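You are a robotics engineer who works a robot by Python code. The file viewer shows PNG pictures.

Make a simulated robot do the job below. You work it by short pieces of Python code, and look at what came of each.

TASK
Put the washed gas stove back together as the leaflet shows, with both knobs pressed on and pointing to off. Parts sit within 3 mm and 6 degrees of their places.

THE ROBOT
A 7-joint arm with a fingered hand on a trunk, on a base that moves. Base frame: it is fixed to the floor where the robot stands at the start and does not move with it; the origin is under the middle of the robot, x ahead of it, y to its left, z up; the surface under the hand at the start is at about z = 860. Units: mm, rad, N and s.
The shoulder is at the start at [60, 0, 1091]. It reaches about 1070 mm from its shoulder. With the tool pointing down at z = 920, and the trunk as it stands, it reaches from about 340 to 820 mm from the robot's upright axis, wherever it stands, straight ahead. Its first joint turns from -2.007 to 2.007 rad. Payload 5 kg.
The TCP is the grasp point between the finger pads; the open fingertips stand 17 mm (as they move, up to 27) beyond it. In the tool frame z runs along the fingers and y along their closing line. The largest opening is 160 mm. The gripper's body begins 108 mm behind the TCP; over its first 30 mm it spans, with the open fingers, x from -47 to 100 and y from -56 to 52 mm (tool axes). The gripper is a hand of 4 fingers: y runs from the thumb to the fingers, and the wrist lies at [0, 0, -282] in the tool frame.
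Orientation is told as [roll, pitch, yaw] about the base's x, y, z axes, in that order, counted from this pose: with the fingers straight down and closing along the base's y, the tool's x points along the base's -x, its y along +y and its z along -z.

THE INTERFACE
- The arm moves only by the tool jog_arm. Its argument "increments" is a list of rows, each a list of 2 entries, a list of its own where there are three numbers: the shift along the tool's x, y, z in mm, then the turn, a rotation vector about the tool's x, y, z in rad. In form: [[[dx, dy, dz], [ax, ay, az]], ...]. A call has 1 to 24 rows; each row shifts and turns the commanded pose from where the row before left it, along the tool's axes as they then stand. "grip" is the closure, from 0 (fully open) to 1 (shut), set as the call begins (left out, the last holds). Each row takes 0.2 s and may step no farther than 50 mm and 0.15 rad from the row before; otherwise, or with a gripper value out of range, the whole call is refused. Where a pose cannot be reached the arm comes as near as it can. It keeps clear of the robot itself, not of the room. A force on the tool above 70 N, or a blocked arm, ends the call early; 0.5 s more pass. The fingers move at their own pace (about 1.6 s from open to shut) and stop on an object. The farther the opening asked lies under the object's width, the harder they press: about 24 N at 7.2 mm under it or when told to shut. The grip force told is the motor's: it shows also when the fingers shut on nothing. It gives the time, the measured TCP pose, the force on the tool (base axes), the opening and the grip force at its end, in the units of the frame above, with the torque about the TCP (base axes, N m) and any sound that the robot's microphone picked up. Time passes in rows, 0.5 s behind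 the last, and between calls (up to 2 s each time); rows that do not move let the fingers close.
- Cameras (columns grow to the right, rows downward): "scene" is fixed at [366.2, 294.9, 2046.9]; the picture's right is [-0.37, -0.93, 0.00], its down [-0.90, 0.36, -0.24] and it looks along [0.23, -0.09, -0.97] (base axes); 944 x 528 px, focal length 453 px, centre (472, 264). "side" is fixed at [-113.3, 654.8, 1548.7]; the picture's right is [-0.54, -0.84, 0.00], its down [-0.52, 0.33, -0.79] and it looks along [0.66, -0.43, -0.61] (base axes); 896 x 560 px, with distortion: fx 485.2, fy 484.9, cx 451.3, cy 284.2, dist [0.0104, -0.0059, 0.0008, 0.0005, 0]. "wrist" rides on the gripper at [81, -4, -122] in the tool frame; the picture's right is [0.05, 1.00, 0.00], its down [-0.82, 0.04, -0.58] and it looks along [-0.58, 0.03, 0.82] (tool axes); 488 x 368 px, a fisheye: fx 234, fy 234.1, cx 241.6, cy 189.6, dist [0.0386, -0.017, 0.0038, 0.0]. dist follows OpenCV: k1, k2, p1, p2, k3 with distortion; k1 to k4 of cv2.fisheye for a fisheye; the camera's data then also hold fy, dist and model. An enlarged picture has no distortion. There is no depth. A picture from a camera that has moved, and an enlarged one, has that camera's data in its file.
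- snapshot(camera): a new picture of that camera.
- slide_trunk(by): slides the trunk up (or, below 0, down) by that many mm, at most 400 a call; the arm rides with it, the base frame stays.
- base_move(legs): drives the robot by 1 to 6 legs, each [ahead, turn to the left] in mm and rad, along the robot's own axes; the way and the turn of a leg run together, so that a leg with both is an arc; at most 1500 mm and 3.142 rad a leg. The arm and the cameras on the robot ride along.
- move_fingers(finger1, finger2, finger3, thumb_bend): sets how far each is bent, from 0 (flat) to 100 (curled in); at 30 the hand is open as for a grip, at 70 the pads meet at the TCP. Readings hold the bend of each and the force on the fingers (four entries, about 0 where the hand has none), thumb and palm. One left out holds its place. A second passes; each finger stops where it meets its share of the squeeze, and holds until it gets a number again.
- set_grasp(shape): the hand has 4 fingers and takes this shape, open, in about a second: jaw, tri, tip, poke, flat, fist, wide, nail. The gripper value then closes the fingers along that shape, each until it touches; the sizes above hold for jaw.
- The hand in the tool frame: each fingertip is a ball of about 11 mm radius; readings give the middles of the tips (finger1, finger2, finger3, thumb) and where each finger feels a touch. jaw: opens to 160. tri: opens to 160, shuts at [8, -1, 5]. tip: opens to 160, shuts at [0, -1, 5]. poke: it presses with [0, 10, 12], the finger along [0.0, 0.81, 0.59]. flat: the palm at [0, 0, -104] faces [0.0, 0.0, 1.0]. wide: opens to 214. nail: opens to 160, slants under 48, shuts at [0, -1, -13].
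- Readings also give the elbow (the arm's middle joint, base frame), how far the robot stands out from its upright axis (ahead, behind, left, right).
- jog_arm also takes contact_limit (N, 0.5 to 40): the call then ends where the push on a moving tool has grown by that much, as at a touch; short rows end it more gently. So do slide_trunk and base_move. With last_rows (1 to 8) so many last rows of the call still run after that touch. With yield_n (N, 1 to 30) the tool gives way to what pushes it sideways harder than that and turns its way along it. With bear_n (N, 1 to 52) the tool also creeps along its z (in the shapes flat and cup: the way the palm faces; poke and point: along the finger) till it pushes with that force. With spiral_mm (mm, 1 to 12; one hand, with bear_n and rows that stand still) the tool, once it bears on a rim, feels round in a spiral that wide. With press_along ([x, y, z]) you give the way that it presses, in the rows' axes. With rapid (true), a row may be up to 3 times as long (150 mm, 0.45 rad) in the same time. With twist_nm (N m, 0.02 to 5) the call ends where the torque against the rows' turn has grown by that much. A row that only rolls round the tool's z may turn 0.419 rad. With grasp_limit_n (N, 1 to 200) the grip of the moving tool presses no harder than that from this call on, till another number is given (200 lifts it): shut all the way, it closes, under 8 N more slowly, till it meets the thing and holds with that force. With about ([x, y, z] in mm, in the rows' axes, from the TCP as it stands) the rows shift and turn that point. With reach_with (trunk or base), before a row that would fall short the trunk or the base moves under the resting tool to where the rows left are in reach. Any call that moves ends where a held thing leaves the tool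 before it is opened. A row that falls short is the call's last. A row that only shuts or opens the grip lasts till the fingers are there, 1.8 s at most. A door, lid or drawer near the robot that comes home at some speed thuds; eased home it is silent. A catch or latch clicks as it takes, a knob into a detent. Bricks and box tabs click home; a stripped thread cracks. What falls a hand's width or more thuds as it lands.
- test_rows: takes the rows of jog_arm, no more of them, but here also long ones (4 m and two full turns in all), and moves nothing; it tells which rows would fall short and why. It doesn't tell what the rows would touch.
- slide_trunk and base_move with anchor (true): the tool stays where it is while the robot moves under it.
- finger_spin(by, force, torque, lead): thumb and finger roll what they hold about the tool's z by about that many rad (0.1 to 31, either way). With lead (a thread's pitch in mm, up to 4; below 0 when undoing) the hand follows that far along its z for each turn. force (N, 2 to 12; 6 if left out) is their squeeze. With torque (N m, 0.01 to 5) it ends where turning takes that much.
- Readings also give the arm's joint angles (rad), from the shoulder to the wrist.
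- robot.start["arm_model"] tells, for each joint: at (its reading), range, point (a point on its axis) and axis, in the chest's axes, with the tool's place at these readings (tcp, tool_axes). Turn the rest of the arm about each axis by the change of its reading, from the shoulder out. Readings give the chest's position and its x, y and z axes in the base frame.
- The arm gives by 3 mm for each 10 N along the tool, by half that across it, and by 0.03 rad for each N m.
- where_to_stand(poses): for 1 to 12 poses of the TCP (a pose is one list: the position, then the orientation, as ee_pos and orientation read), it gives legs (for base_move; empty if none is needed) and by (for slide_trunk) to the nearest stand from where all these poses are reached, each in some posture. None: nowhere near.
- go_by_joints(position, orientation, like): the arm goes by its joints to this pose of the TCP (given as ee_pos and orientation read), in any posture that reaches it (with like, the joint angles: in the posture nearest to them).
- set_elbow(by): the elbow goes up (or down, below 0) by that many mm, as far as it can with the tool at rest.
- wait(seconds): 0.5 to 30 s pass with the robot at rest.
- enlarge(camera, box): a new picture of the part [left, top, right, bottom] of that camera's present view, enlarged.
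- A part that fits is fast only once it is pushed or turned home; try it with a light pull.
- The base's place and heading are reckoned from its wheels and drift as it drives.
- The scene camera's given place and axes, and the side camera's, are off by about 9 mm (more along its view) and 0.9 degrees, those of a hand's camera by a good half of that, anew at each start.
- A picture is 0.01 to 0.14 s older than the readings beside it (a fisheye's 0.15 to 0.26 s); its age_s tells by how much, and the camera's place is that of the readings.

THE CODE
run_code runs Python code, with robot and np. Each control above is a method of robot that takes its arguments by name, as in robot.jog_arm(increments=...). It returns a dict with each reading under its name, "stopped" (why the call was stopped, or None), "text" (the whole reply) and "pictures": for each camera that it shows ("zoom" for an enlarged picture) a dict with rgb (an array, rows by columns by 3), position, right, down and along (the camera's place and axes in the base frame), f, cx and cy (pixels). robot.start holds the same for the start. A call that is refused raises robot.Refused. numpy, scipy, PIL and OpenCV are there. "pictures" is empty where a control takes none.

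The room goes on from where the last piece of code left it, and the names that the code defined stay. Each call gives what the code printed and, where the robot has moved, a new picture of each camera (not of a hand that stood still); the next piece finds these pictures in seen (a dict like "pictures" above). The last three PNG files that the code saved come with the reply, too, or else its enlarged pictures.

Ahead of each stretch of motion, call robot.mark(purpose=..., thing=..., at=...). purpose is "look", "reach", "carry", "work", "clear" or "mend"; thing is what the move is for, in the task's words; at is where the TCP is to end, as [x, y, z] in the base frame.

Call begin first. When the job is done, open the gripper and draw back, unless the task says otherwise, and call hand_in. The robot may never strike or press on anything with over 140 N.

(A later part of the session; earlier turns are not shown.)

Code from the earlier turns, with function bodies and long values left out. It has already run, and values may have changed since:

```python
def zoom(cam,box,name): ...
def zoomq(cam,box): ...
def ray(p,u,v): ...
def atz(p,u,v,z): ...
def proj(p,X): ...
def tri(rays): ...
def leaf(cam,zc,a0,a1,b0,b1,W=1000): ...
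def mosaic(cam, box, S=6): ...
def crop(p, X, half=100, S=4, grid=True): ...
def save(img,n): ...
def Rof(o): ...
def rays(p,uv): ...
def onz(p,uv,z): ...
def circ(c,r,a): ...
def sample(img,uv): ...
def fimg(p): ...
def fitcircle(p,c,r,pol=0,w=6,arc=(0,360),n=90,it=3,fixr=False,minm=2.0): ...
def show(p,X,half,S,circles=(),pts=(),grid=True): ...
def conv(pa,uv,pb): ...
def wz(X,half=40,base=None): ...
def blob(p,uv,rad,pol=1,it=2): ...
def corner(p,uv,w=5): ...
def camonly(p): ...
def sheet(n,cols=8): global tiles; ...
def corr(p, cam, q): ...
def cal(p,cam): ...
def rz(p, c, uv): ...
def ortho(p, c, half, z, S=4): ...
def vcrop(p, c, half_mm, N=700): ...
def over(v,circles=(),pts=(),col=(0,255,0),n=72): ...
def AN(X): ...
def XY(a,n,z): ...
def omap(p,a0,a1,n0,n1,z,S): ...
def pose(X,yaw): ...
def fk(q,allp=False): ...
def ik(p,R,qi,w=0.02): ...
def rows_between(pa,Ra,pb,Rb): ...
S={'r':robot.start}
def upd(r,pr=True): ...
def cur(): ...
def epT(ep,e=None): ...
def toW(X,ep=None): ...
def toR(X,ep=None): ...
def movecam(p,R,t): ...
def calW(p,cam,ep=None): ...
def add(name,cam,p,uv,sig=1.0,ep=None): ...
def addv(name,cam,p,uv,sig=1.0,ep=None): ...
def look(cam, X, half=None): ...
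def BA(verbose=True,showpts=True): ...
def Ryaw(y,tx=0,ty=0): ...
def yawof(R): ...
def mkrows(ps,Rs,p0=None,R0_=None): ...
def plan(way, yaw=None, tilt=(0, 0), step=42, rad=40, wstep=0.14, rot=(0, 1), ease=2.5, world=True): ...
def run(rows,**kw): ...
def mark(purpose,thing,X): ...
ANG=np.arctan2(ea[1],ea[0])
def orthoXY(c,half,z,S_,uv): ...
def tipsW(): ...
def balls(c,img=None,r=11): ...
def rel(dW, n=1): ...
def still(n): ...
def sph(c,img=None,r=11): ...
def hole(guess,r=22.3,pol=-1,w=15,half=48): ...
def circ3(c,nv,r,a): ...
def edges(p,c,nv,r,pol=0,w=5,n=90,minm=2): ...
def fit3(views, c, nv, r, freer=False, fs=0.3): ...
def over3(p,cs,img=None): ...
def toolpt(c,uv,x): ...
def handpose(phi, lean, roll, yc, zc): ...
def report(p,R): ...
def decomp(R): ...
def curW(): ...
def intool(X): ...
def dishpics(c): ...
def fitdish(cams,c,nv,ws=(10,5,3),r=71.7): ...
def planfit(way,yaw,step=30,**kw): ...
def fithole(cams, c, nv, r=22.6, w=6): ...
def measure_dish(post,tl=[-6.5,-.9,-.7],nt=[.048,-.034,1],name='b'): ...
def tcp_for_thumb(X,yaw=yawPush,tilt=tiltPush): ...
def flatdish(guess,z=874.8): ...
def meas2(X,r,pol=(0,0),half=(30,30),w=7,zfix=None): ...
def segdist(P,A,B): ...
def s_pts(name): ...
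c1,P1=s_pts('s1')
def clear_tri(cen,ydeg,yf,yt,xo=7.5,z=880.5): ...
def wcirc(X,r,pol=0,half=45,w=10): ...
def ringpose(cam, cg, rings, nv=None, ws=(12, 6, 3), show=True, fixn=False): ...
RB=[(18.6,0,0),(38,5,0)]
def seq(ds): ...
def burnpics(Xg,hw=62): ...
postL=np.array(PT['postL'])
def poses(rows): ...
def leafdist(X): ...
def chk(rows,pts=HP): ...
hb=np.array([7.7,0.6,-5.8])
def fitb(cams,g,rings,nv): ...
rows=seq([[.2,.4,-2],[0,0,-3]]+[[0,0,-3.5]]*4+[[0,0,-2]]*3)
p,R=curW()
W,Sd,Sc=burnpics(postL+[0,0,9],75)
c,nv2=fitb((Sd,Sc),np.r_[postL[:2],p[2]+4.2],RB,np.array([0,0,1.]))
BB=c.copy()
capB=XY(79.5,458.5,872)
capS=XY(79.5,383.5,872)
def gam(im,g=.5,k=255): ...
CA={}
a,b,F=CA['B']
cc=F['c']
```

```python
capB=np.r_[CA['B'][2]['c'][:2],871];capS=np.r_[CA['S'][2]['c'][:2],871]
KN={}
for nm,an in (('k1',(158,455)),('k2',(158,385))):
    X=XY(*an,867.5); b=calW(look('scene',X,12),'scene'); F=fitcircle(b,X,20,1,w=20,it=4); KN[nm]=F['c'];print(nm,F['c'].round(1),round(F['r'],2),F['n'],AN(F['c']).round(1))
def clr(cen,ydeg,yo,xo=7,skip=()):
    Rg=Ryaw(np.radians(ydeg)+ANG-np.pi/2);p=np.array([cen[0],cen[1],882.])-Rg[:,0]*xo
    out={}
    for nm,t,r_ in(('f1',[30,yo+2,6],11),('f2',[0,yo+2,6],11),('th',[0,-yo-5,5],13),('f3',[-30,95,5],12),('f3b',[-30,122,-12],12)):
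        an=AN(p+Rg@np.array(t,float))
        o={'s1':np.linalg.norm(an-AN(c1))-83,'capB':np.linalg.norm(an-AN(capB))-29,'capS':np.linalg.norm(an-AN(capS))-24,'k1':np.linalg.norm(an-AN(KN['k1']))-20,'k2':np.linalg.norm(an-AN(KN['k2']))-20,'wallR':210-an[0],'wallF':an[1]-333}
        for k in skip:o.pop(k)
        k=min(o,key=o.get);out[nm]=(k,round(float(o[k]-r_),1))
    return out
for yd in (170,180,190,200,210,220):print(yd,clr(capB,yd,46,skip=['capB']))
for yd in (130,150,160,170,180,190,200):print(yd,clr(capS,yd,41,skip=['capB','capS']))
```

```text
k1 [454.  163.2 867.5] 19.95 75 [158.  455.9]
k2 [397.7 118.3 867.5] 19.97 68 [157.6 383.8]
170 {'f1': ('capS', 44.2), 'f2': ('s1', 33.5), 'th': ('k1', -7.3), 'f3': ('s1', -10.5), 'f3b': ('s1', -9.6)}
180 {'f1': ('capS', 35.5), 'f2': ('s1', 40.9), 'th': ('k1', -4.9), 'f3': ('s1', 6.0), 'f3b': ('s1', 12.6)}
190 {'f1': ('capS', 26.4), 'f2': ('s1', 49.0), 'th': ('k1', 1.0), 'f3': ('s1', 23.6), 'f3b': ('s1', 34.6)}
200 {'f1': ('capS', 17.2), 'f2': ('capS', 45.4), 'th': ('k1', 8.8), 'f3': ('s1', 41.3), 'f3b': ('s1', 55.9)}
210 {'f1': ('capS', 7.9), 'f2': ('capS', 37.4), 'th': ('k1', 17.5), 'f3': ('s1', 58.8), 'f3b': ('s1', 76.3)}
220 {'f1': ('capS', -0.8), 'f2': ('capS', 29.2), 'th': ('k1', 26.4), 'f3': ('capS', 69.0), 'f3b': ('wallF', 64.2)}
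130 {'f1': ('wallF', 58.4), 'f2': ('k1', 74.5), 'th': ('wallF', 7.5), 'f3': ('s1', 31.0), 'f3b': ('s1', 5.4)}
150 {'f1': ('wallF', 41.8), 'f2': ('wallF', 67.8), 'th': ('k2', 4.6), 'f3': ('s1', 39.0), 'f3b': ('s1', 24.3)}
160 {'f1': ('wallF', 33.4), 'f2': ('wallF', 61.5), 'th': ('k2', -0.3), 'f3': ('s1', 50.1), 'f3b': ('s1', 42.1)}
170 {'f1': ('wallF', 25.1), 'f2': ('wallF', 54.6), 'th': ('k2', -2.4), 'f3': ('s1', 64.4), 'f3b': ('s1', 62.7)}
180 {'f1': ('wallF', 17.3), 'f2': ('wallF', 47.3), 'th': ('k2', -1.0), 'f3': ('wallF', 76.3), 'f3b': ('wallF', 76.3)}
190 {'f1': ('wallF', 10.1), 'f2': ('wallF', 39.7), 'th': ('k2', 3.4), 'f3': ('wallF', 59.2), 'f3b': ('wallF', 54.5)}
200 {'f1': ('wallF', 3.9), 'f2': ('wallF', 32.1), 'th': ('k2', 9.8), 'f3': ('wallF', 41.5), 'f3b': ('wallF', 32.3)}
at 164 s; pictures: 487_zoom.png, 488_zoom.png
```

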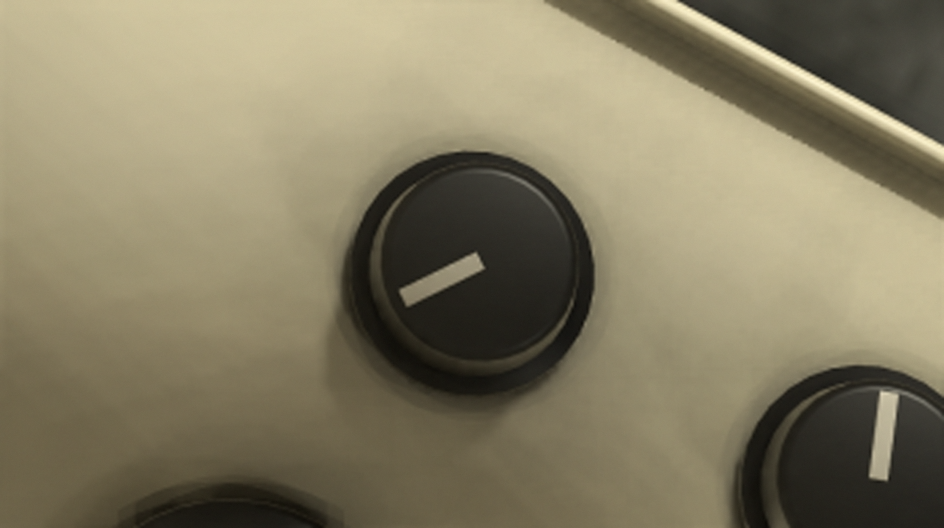

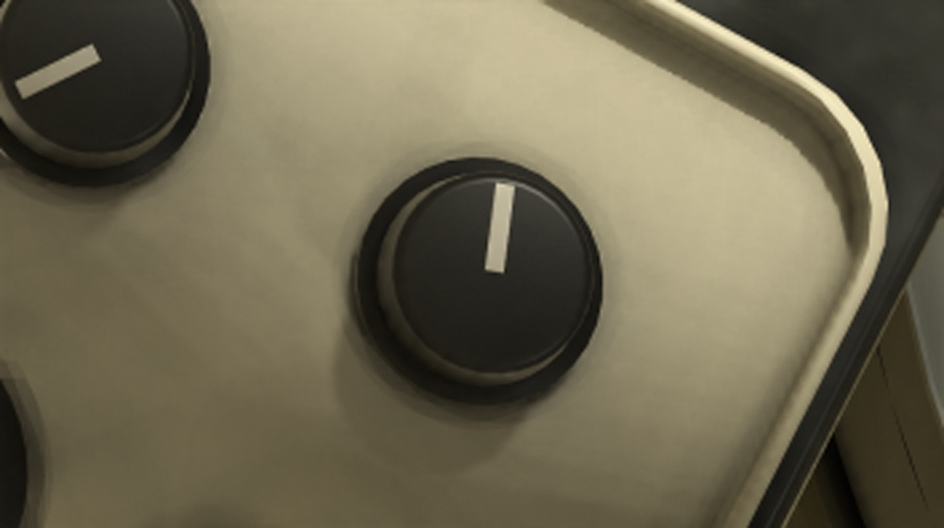

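```python
p,R=curW()
mark('clear','big burner head',p+[0,0,40])
r=run(seq([[0,0,0],[0,0,2],[0,0,6],[0,0,12],[0,0,14],[0,0,8]]),grip=0.49)
p,R=curW()
yw=np.radians(205)+ANG-np.pi/2; TL=(-0.035,0); Rg=Ryaw(yw,*TL)
gC=np.r_[capB[:2],875.5]-Rg@[7,-1.2,5.7]
hov=gC+[0,0,20]
mark('reach','big burner cap',gC)
rows=planfit([XY(400,660,1005),np.r_[hov[:2],985],hov],yw,tilt=TL,step=36,rad=80,rot=(.03,.85),ease=2.5);chk(rows)
r=run(rows,grip=0.56)
F,W=wcirc(capB,29,1,half=60,w=12);print(F['c'],F['r'],capB,intool(F['c']))
save(over(W,[(F['c'],F['r'])]),'a')
Sd=calW(look('side',BB,22),'side');Sc=calW(look('scene',BB,25),'scene')
c,nv2=fitb((Sd,Sc),BB,RB,np.array([0,0,1.]));print(c-postL);BB=c
```

```text
stopped: None | pos [913.6, 130.4, 991.7] ori [0.002, -0.002, -0.61] F [0.3, -0.2, 0.1] T [-0.01, 0.0, -0.01] w 82.5 gf 0.0
  world [903.6 126.  991.7] aim err [-0.3 -1.  -0.8] tips [[29.8, 52.7, 5.4], [0.4, 52.8, 5.8], [-29.9, 124.2, -14.2], [-0.1, -53.3, 3.7]] ff [0.0, 0.0, 0.1, 0.1, 0.0, 0.1]
   joints allow a turn about the tool's z of [4.538, -2.618]
rows 18 step 36.0
leaflet 30.8 wall 35.1
stopped: None | pos [420.2, 243.2, 903.5] ori [0.037, 0.0, 1.102] F [0.2, -0.3, -0.3] T [-0.02, 0.0, 0.03] w 69.8 gf 0.1
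  world [408.9 233.1 903.5] aim err [-1.5  1.   2.3] tips [[30.1, 45.3, 6.2], [0.0, 46.1, 7.3], [-30.2, 124.9, -15.5], [-0.4, -48.6, 4.1]] ff [0.0, 0.0, 0.1, 0.0, 0.0, 0.0]
   joints allow a turn about the tool's z of [5.585, -2.094]
[408.13943206 226.37001413 871.        ] 28.701988516437595 [408.21250705 225.38344412 871.        ] [ 6.41928435 -3.48874804 32.39311633]
ring [898.  131.4 955.5] n [-0.    -0.002  1.   ] e 0.05 tool [-124.6 -481.5  -69.9] n tool [-0.002 -0.036  0.999]
[0.10515973 0.76949157 8.74091379]
at 170 s; pictures: scene, wrist, side, a.png
```

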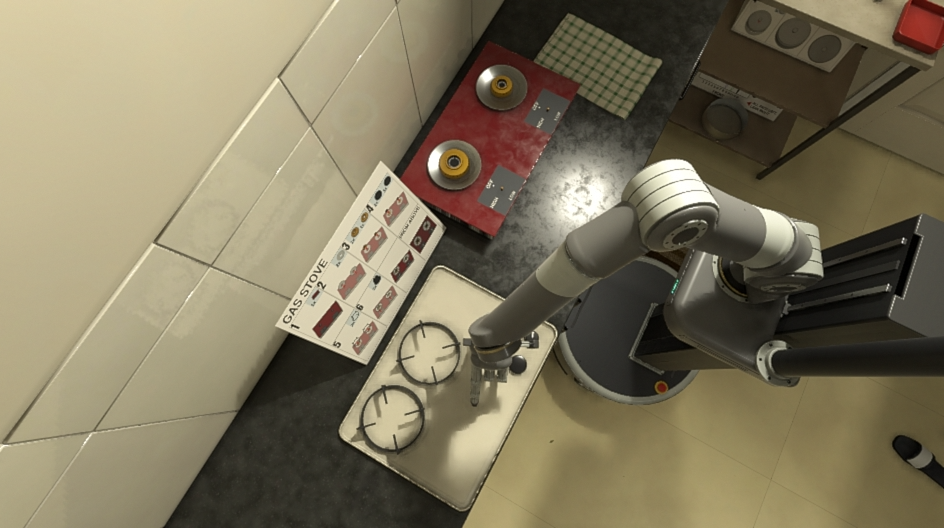

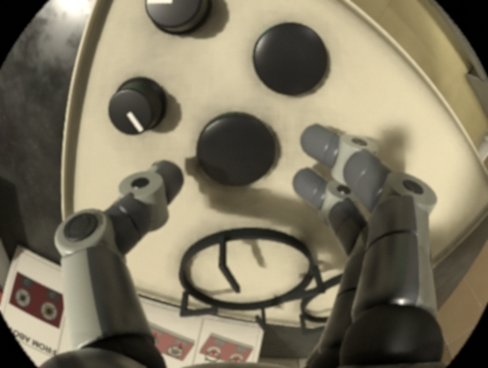

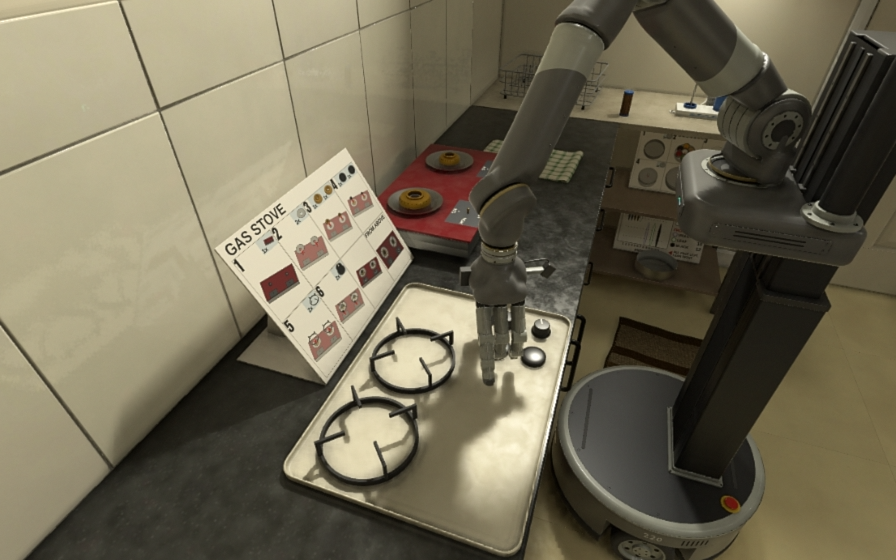

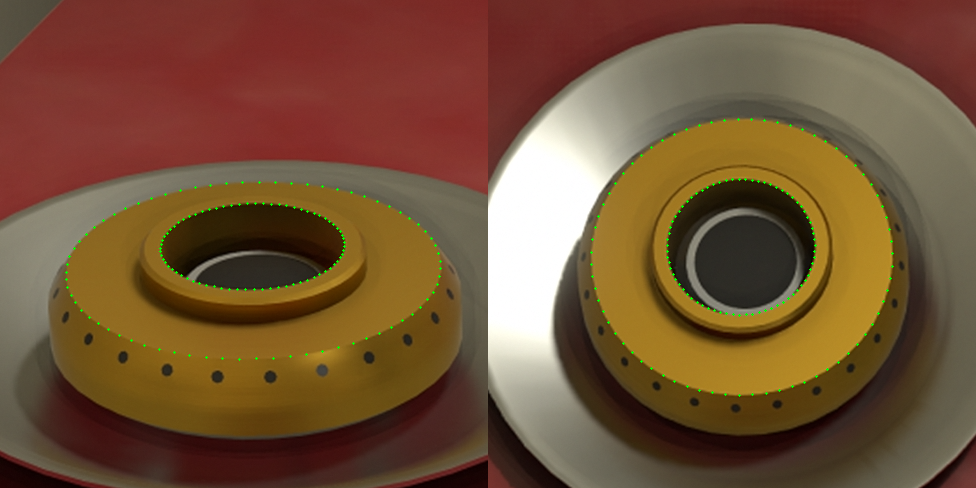

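```python
p,R=curW()
cm=(capB+F['c'])/2
g=np.r_[cm[:2],875.5]-R@[7,-1.5,5.7]
d=g-p; d[:2]-=np.array([1.5,-1.0])*.5
rows=seq([[d[0]*.5,d[1]*.5,-4.5],[d[0]*.5,d[1]*.5,-5],[0,0,-5],[0,0,-4],[0,0,-2.5],[0,0,-1.5],[0,0,-1.2],[0,0,-1]])
r=run(rows,contact_limit=3)
print(intool(cm).round(1),tipsW().round(1))
```

```text
stopped: stopped in row 6: the force on the tool changed by as much as was asked; the commanded pose now lies on the row's line, as far along as the tool got | pos [421.7, 243.6, 883.7] ori [0.037, 0.0, 1.102] F [-0.7, -1.1, 1.7] T [-0.01, -0.03, -0.01] w 70.1 gf 0.1
  world [410.4 233.6 883.7] aim err [1.1 0.3 4.9] tips [[30.1, 45.3, 6.2], [0.0, 46.1, 7.3], [-30.2, 124.9, -15.5], [-0.4, -48.6, 4.1]] ff [0.1, 0.0, 0.0, 0.0, 0.9, 0.0]
   touch [None, None, None, [1.7, -53.4, 17.4]]
   joints allow a turn about the tool's z of [5.585, -2.094]
   stopped in row 6 the force on the tool changed by as much as was asked; the commanded pose now lies on the row's line, as far along as the tool got
[ 7.9 -1.9 12.6] [[356.3 226.6 879.2]
 [368.8 254.  878.1]
 [312.3 315.5 903.8]
 [454.  212.5 877.8]]
at 172 s; pictures: scene, wrist, side
```

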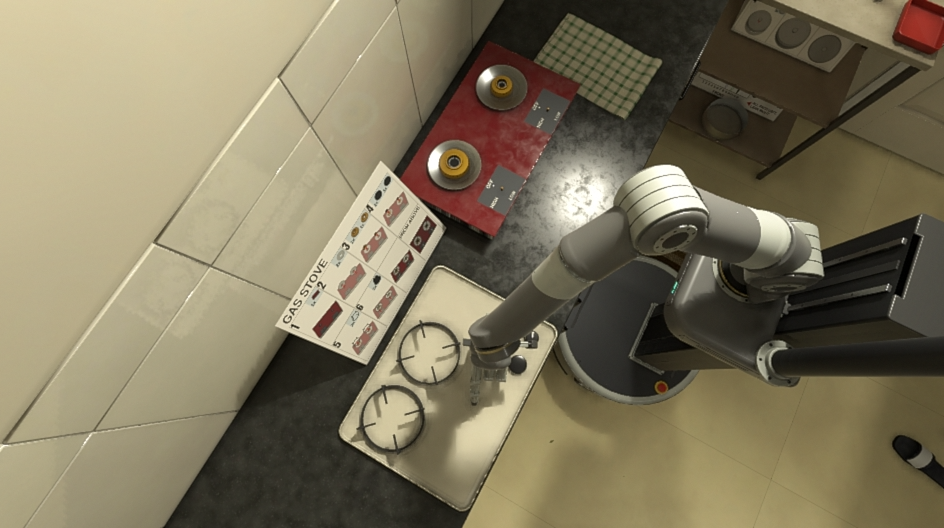

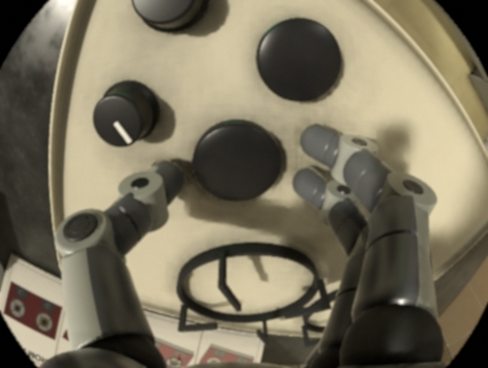

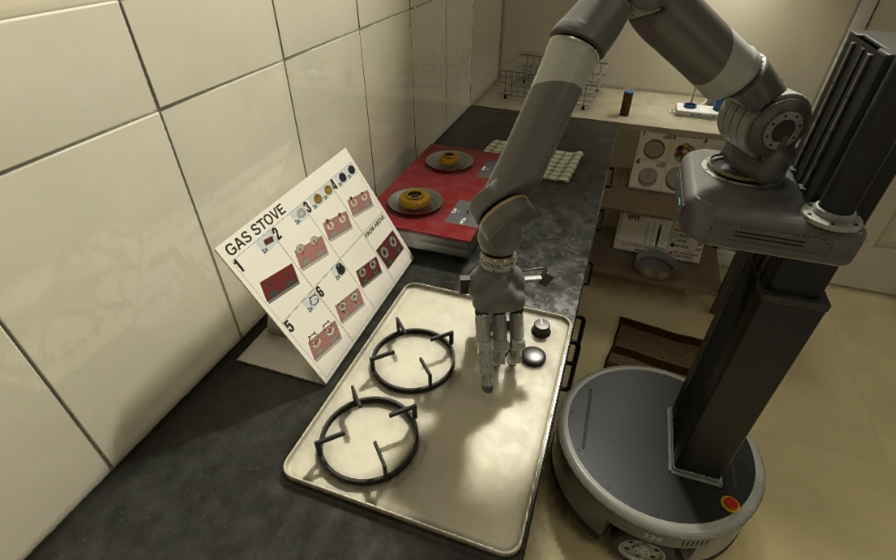

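```python
rows=[[[0.,0.,0.],[0.012,0.,0.]],[[0.,0.,0.],[0.012,0.,0.]],[[0.,0.,0.],[0.,0.,0.]],[[0.,0.,0.],[0.,0.,0.]]]
S['aim']=cur()
r=run(rows,bear_n=3,about=[0,-53,17])
print(tipsW().round(1))
r=run(still(7),grip=0.9,grasp_limit_n=7,bear_n=3)
print(tipsW().round(1))
p,R=curW()
print([None if t is None else (p+R@t).round(1) for t in r['touch']])
W=calW(look('wrist',capB,60),'wrist');save(gam(W['rgb'],.6),'a')
```

```text
stopped: None | pos [421.5, 243.1, 881.7] ori [0.012, -0.001, 1.1] F [0.1, -0.3, 2.4] T [-0.06, -0.06, 0.04] w 71.0 gf 0.0
  world [410.2 233.1 881.7] aim err [-0.2 -0.5 -2. ] tips [[30.1, 45.3, 6.2], [0.0, 46.1, 7.3], [-30.2, 124.9, -15.5], [-0.4, -48.6, 4.1]] ff [0.0, 1.5, 0.0, 0.0, 1.6, 0.0]
   mean force [0.04, 0.52, 2.85]
   touch [None, [1.0, 47.0, 19.4], None, [2.3, -54.0, 18.5]]
   joints allow a turn about the tool's z of [5.585, -2.094]
[[356.2 226.2 876. ]
 [368.8 253.5 875. ]
 [311.8 315.4 898.7]
 [453.9 211.9 877. ]]
stopped: None | pos [421.5, 243.3, 883.1] ori [0.01, -0.001, 1.1] F [0.5, -0.9, 3.7] T [-0.06, 0.01, -0.02] w 45.8 gf 4.7
  world [410.2 233.3 883.1] aim err [0.  0.2 1.4] tips [[30.2, 28.6, 6.4], [0.3, 34.2, 5.9], [-30.2, 115.3, -6.7], [0.6, -38.0, 3.5]] ff [1.6, 3.5, 0.0, 0.0, 5.8, 0.0]
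   mean force [0.64, -0.3, 3.42]
   touch [[26.0, 20.5, 9.9], [1.7, 27.4, 10.0], None, [0.6, -30.2, 9.6]]
   joints allow a turn about the tool's z of [5.585, -2.094]
[[371.1 218.9 877. ]
 [379.4 248.2 877.5]
 [320.3 311.4 891. ]
 [444.  215.9 879.2]]
[array([380.2, 219.1, 873.4]), array([384.8, 243.9, 873.4]), None, array([436.9, 219.4, 873.2])]
at 174 s; pictures: scene, wrist, side, a.png
```

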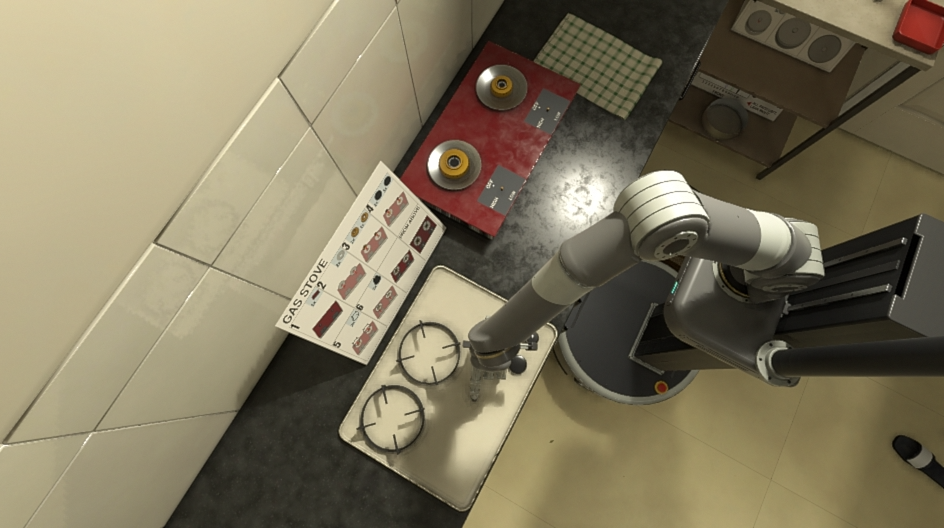

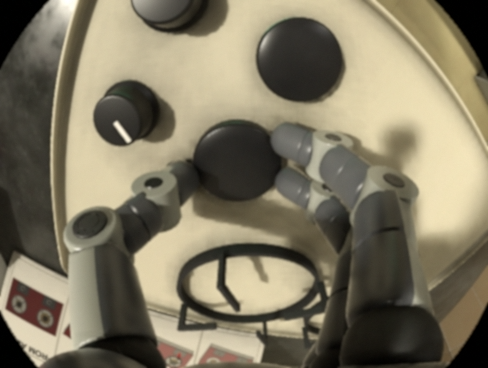

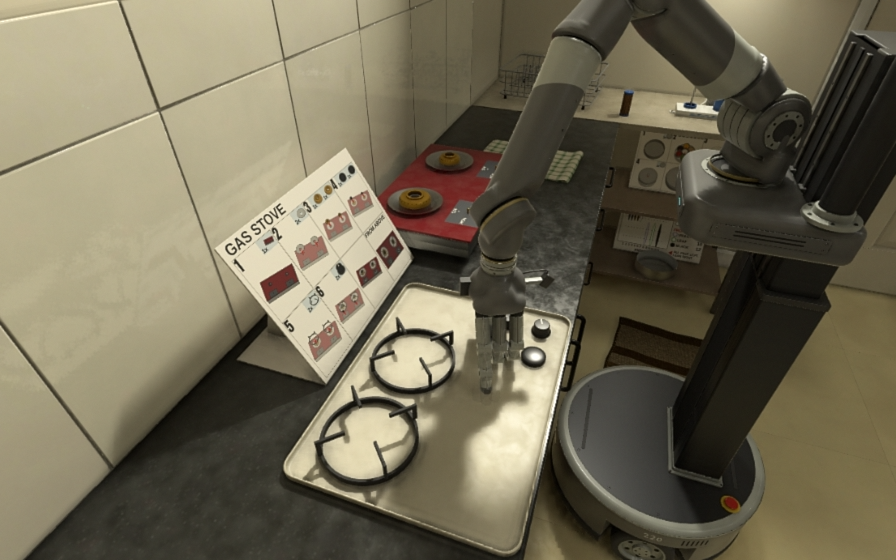

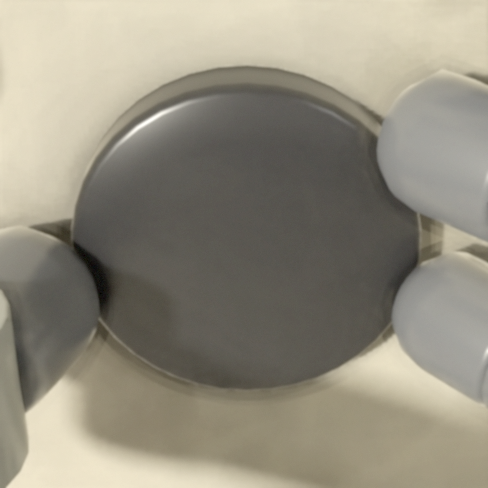

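```python
r=run(still(5),bear_n=9)
print(tipsW().round(1))
p,R=curW()
print([None if t is None else (p+R@t).round(1) for t in r['touch']])
```

```text
stopped: None | pos [421.4, 243.5, 882.6] ori [0.009, -0.001, 1.102] F [1.2, -0.7, 10.9] T [-0.16, -0.1, -0.03] w 46.5 gf 5.2
  world [410.1 233.5 882.6] aim err [-0.1  0.2 -0.5] tips [[30.2, 28.6, 6.4], [0.3, 34.2, 5.9], [-30.1, 113.8, -6.2], [0.6, -38.0, 3.5]] ff [2.1, 4.6, 0.0, 0.0, 10.3, 0.0]
   mean force [0.9, -0.22, 7.59]
   touch [[26.5, 21.1, 9.9], [1.0, 26.6, 10.8], None, [2.6, -34.8, 12.9]]
   joints allow a turn about the tool's z of [5.585, -2.094]
[[371.1 219.  876.4]
 [379.3 248.3 877. ]
 [321.3 310.7 889.9]
 [443.9 216.2 878.8]]
[array([379.4, 219. , 872.9]), array([385.7, 244.4, 872. ]), None, array([440.1, 215.8, 869.4])]
at 175 s; pictures: scene, wrist, side
```

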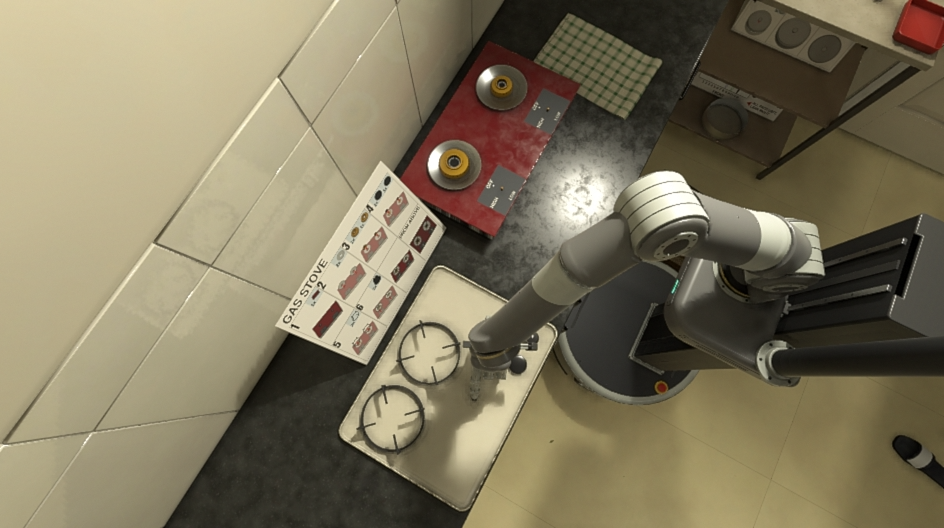

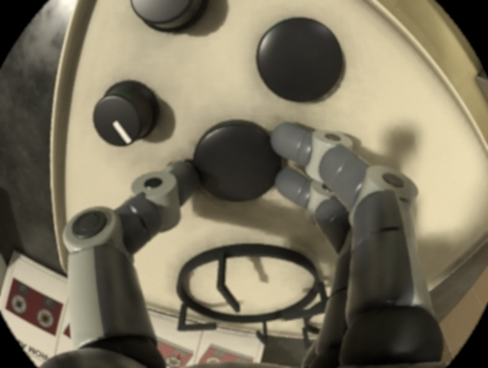

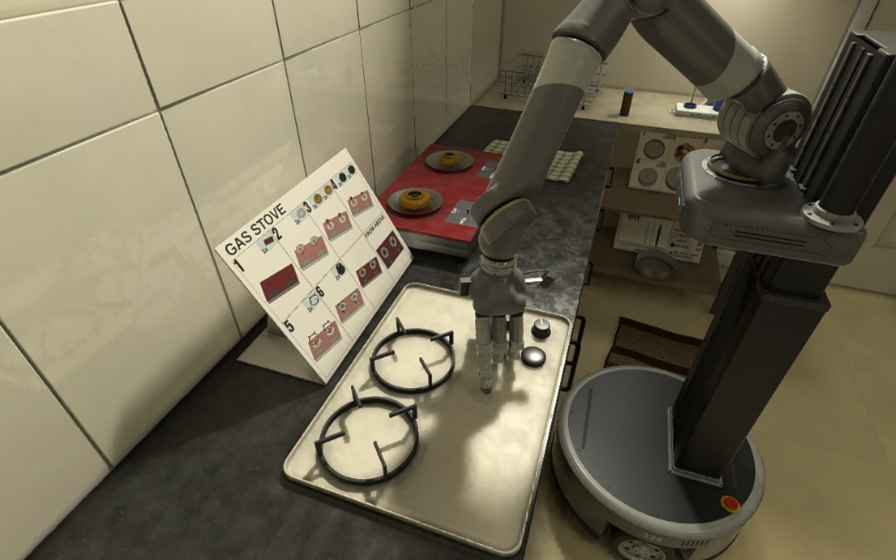

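```python
W0=calW(look('wrist',capB,60),'wrist');p0,R0=curW()
mark('carry','big burner cap',BB+[0,0,14])
r=run(seq([[0,0,1.5],[0,0,2],[0,0,2.5],[0,0,3],[0,0,2]]))
p,R=curW()
print([None if t is None else (p+R@t).round(1) for t in r['touch']])
W=calW(look('wrist',p+R@(R0.T@(capB-p0)),60),'wrist');save(np.hstack([gam(W0['rgb'],.6),gam(W['rgb'],.6)]),'a')
```

```text
stopped: None | pos [420.4, 243.3, 889.7] ori [0.012, -0.003, 1.102] F [-0.5, 0.2, -0.2] T [-0.03, 0.01, 0.0] w 36.7 gf 6.0
  world [409.1 233.2 889.7] aim err [-1.  -0.2 -3.9] tips [[30.3, 22.8, 5.2], [0.2, 26.8, 4.7], [-30.3, 112.1, -4.2], [-0.2, -30.2, 2.5]] ff [0.0, 1.3, 0.0, 0.0, 1.2, 0.0]
   touch [None, [6.4, 25.1, 17.1], None, [8.6, -31.7, 16.8]]
   joints allow a turn about the tool's z of [5.585, -2.094]
[None, array([392.8, 212.9, 872.8]), None, array([439.2, 245.8, 872.4])]
at 177 s; pictures: scene, wrist, side, a.png
```

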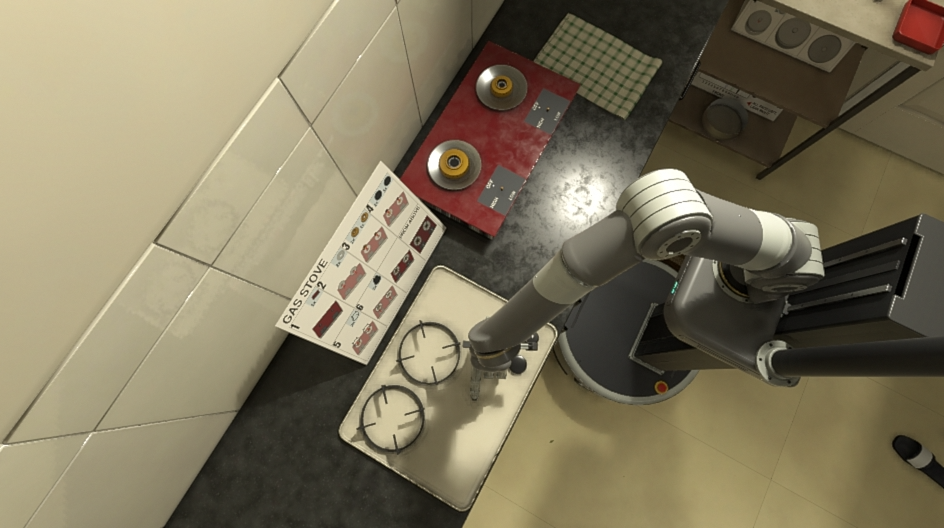

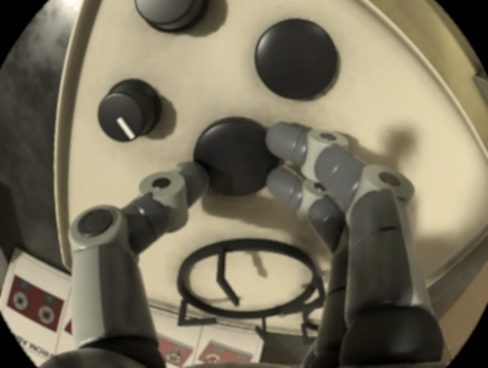

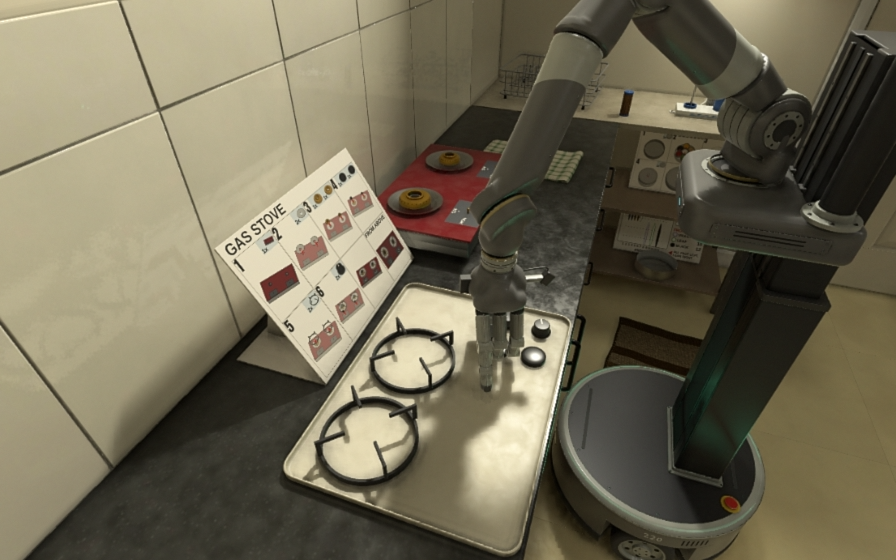

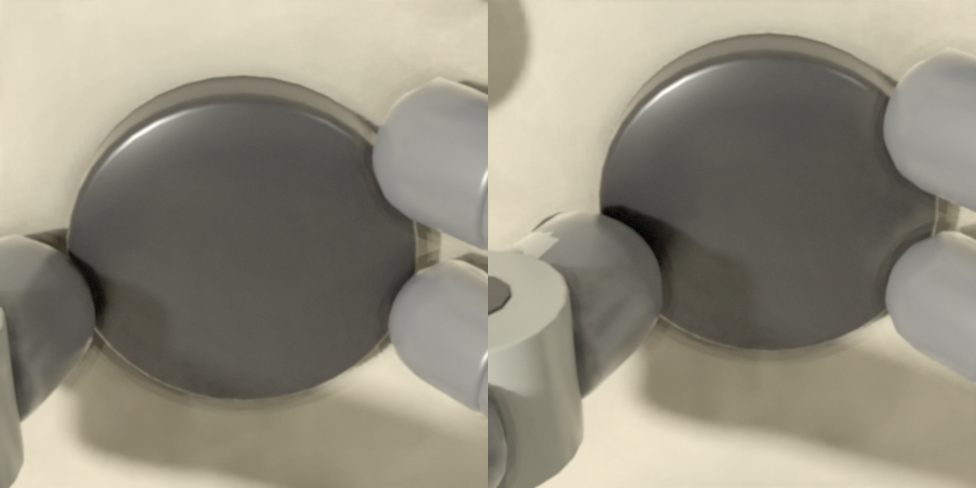

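```python
p,R=curW()
yw=np.radians(212)+ANG-np.pi/2
hov=np.r_[capB[:2],914]
mark('mend','big burner cap',hov)
rows=plan([p+[0,0,14],hov],yw,tilt=(0,0),step=9,rad=8,rot=(.3,1),ease=1)
r=run(rows,grip=0.6)
r=robot.set_grasp(shape='nail');S['r']=r;print(r['fingertips'],r['bend'],r['gripper_width'])
rows=seq([[0,0,-1],[0,0,-3],[0,0,-4],[0,0,-5],[0,0,-5],[0,0,-4],[0,0,-2]])
r=run(rows,grip=0.58);print(r['bend'])
p,R=curW()
save(calW(look('side',p+[0,0,25],45),'side')['rgb'],'a')
```

```text
stopped: None | pos [415.0, 241.6, 915.1] ori [0.011, 0.009, 1.231] F [-1.1, 0.4, -0.3] T [-0.03, -0.04, 0.01] w 63.8 gf 0.1
  world [403.7 231.5 915.1] aim err [-4.4  6.1  1.1] tips [[30.3, 41.5, 5.8], [0.1, 42.0, 6.2], [-30.0, 123.9, -13.7], [0.7, -44.8, 4.4]] ff [0.0, 0.1, 0.1, 0.0, 0.0, 0.1]
   joints allow a turn about the tool's z of [5.934, -2.094]
[[30.1, 118.6, -10.0], [-0.2, 89.3, 6.5], [-29.4, 122.0, -12.2], [0.5, -87.9, 5.8]] [5.0, 31.0, 3.0, 32.0] 158.5
stopped: None | pos [413.5, 240.1, 889.9] ori [0.011, 0.009, 1.23] F [0.6, 0.3, 0.4] T [0.02, -0.01, 0.03] w 71.7 gf 0.1
  world [402.3 230.  889.9] aim err [-1.4 -1.4 -1. ] tips [[29.3, 125.2, -15.5], [-0.5, 43.0, 3.6], [-30.3, 121.8, -10.8], [-0.2, -51.6, 3.6]] ff [0.0, 0.1, 0.1, 0.1, 0.0, 0.0]
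   joints allow a turn about the tool's z of [5.76, -2.094]
[1.0, 54.0, 4.0, 51.0]
at 181 s; pictures: scene, wrist, side, a.png
```

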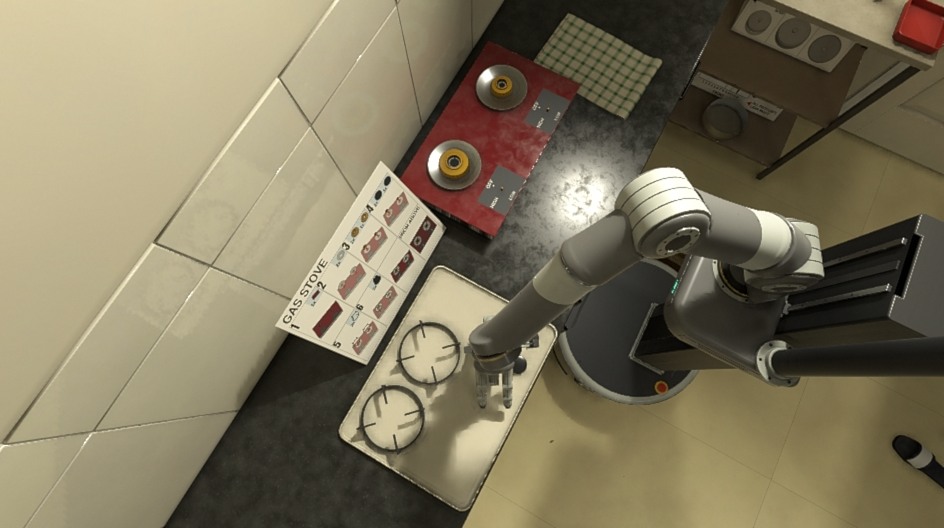

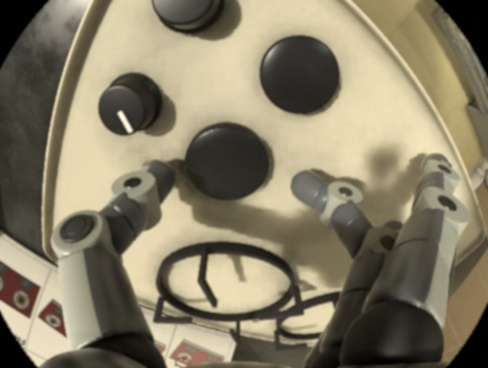

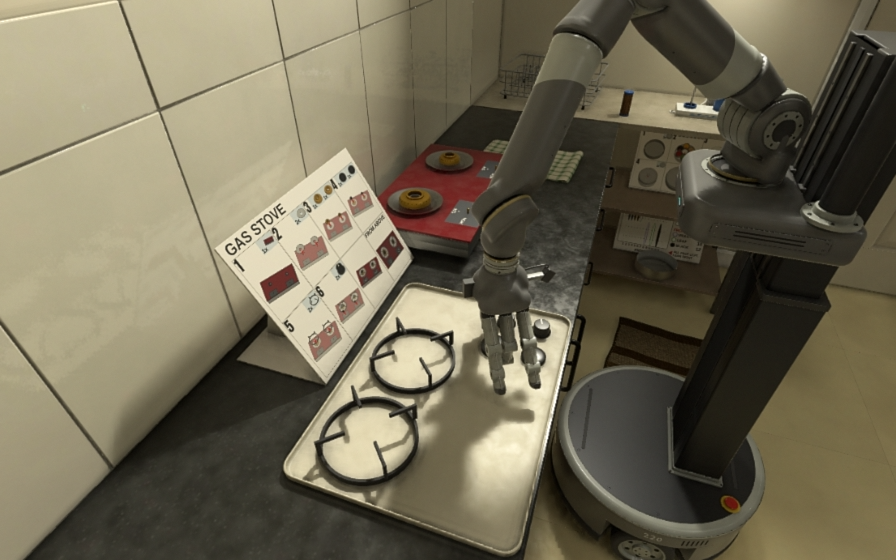

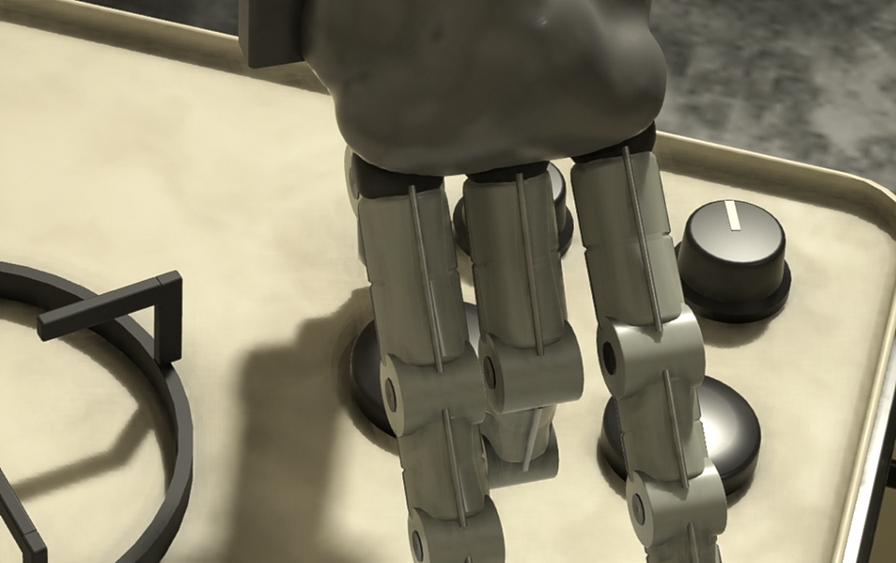

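```python
p,R=curW()
F,W=wcirc(np.r_[capB[:2],868.5],29,1,half=60,w=14);print(F['c'],F['r'],capB,intool(F['c']))
g=np.r_[F['c'][:2],893]-R@[0,-1.5,0];g[2]=893
mark('reach','big burner cap',np.r_[g[:2],870])
d=g-p
r=run(seq([d*[.1,.1,.7],d*[.5,.5,.3],d*[.4,.4,0]]),grip=0.65);print(r['bend'])
p,R=curW()
W=calW(look('wrist',p,70),'wrist');save(gam(W['rgb'],.7),'a')
```

```text
[407.73200184 226.71912938 868.5       ] 29.54594620268271 [408.21250705 225.38344412 871.        ] [ 6.31081308 -2.05350715 21.31708256]
stopped: None | pos [411.8, 234.7, 892.7] ori [0.011, 0.009, 1.23] F [0.5, 0.3, -1.1] T [0.01, -0.03, -0.01] w 56.0 gf 0.1
  world [400.6 224.5 892.7] aim err [-6.1 -1.  -0.3] tips [[30.6, 124.0, -13.7], [-0.6, 35.6, -6.5], [-30.3, 121.8, -10.8], [-0.1, -40.3, -5.1]] ff [0.0, 0.0, 0.0, 0.0, 0.0, 0.0]
   joints allow a turn about the tool's z of [5.76, -2.094]
[3.0, 60.0, 4.0, 44.0]
at 182 s; pictures: scene, wrist, side, a.png
```

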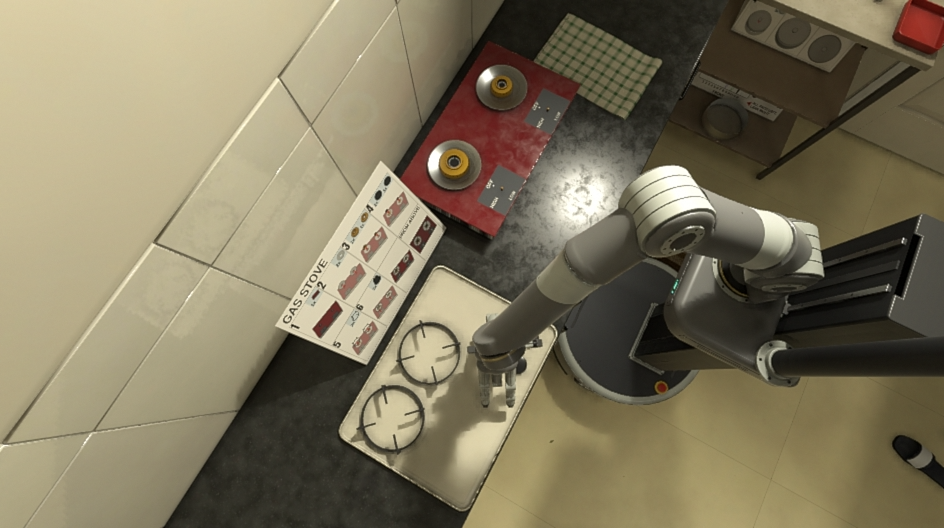

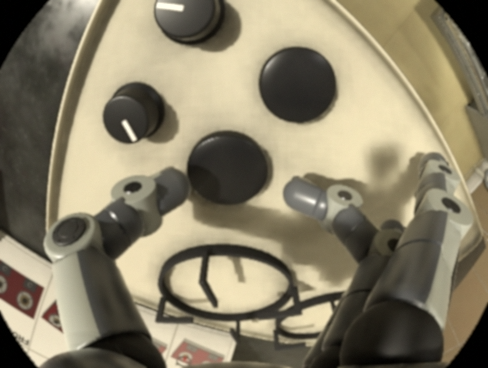

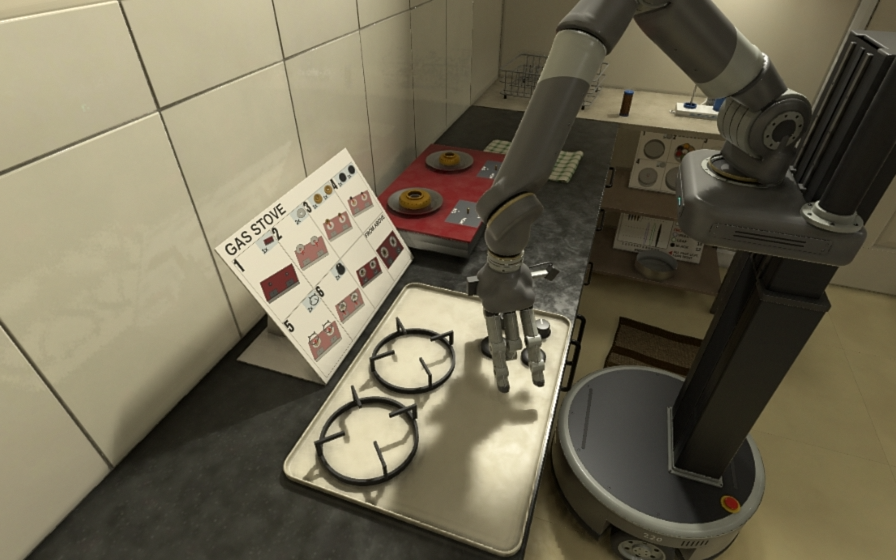

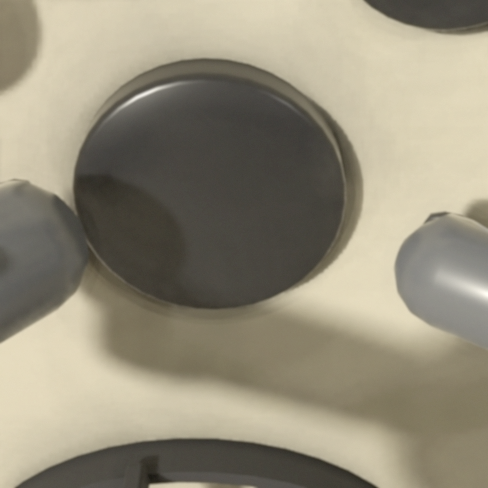

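```python
def cmdoff(pr=True):
    t=robot.test_rows(increments=[[[0.,0.,0.],[0.,0.,0.]]])
    k=[k for k in t if 'fingertips' in k]
    if k: T=np.array(t[k[0]],float)
    else:
        import ast; T=np.array(ast.literal_eval(t['text'].split('(base frame):')[1].strip().split('\n')[0]),float)
    p,R=cur(); M=np.array(S['r']['fingertips'])@R.T+p
    if pr: print((T-M).round(1))
    return (T-M).mean(0)
print(cmdoff())
s=robot.snapshot(camera='wrist');print([k for k in s],s['text'][:300])
```

```text
[[-59.7 121.6   0.1]
 [ -8.   36.7   0. ]
 [  4.3 131.5  -1.4]
 [ 10.3 -42.    1.1]]
[-13.27063432  61.95451454  -0.04512448]
['stopped', 'text', 'taken', 'pictures'] taken
at 182 s; pictures: scene, wrist, side
```

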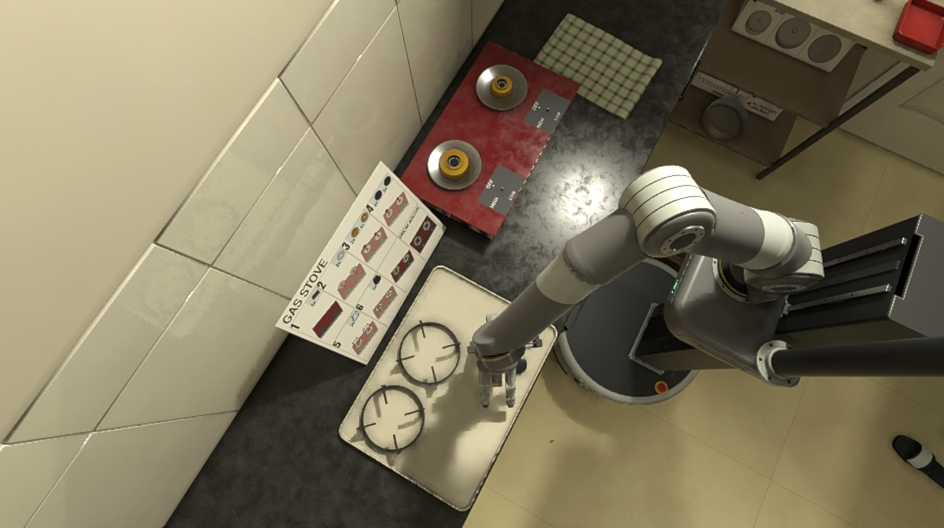

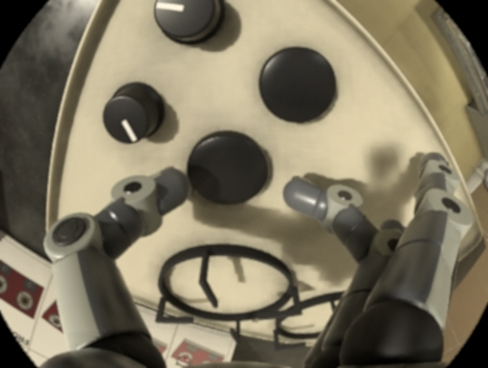

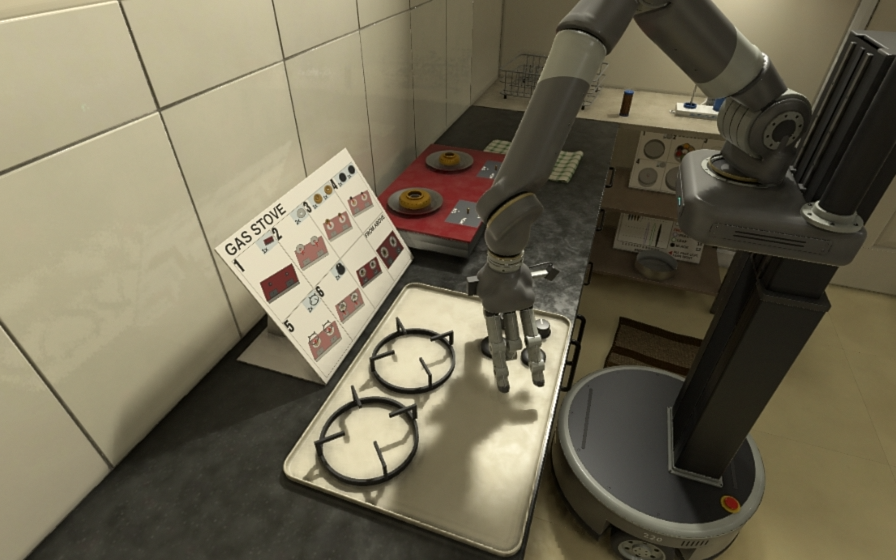

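```python
R0=np.diag([-1.,1.,-1.])
import types
used={}
def names(co):
    s=set(co.co_names)
    for k in co.co_consts:
        if isinstance(k,types.CodeType): s|=names(k)
    return s
G=globals()
for k,f_ in list(G.items()):
    if isinstance(f_,types.FunctionType) and f_.__globals__ is G:
        for n_ in names(f_.__code__):
            if n_ in G and not isinstance(G[n_],(types.FunctionType,types.ModuleType,type)): used.setdefault(n_,[]).append(k)
print({k:v[:4] for k,v in used.items()})
print(cmdoff())
p,R=curW();print(decomp(R) )
F,W=wcirc(np.r_[capB[:2],868.5],29,1,half=60,w=14);print(F['c'],F['r'],capB,intool(F['c']))
```

```text
{'robot': ['zoom', 'zoomq', 'leaf', 'wz'], 'cs': ['leaf'], 'P0': ['mosaic', 'look'], 'R0': ['Rof', 'yawof'], 'x': ['fitcircle', 'BA', 'ik', 'fit3'], 'OBS': ['add', 'BA'], 'S': ['add', 'upd', 'cur', 'toW'], 'tiles': ['addv', 'sheet'], 'T': ['corr', 'BA', 'fk', 'ik'], 'EP': ['BA', 'epT', 'plan'], 'CAL': ['BA', 'cal', 'calW'], 'VIEW': ['BA'], 'HOBS': ['BA'], 'ZPRI': ['BA'], 'PT': ['BA', 's_pts'], 'TOOLPTS': ['BA'], 'LEVEL': ['BA'], 'HAND': ['BA'], 'ea': ['AN', 'XY', 'omap', 'handpose'], 'en': ['AN', 'XY', 'omap', 'handpose'], 'AM': ['fk'], 'q0': ['fk'], 'Ja': ['fk'], 'Jp': ['fk'], 'QR': ['ik'], 'r_': ['ik', 'plan', 'fit3', 'fithole'], 'EPC': ['epT'], 'DC': ['handpose', 'report'], 'DN': ['report'], 'TH': ['tcp_for_thumb'], 'P1': ['clear_tri', 'fn'], 'TR': ['clear_tri', 'fn'], 'ANG': ['clear_tri', 'fn', 'clr'], 'c1': ['clear_tri', 'fn', 'clr'], 'capB': ['clr'], 'capS': ['clr'], 'KN': ['clr']}
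[[ 0.1  0.6  1. ]
 [-0.5 -0.2  0.4]
 [ 0.7 -1.   0.4]
 [ 1.1 -0.3  0.6]]
[ 0.34894869 -0.23819629  0.61382671]
(np.float64(1.2414796972705713), (np.float64(-0.010999702993604797), np.float64(0.009000181498641782)))
[408.03463767 226.14710072 868.5       ] 31.179713629555746 [408.21250705 225.38344412 871.        ] [-4.13272103 -6.76414597 24.09083802]
at 182 s; pictures: scene, wrist, side, 527_zoom.png
```

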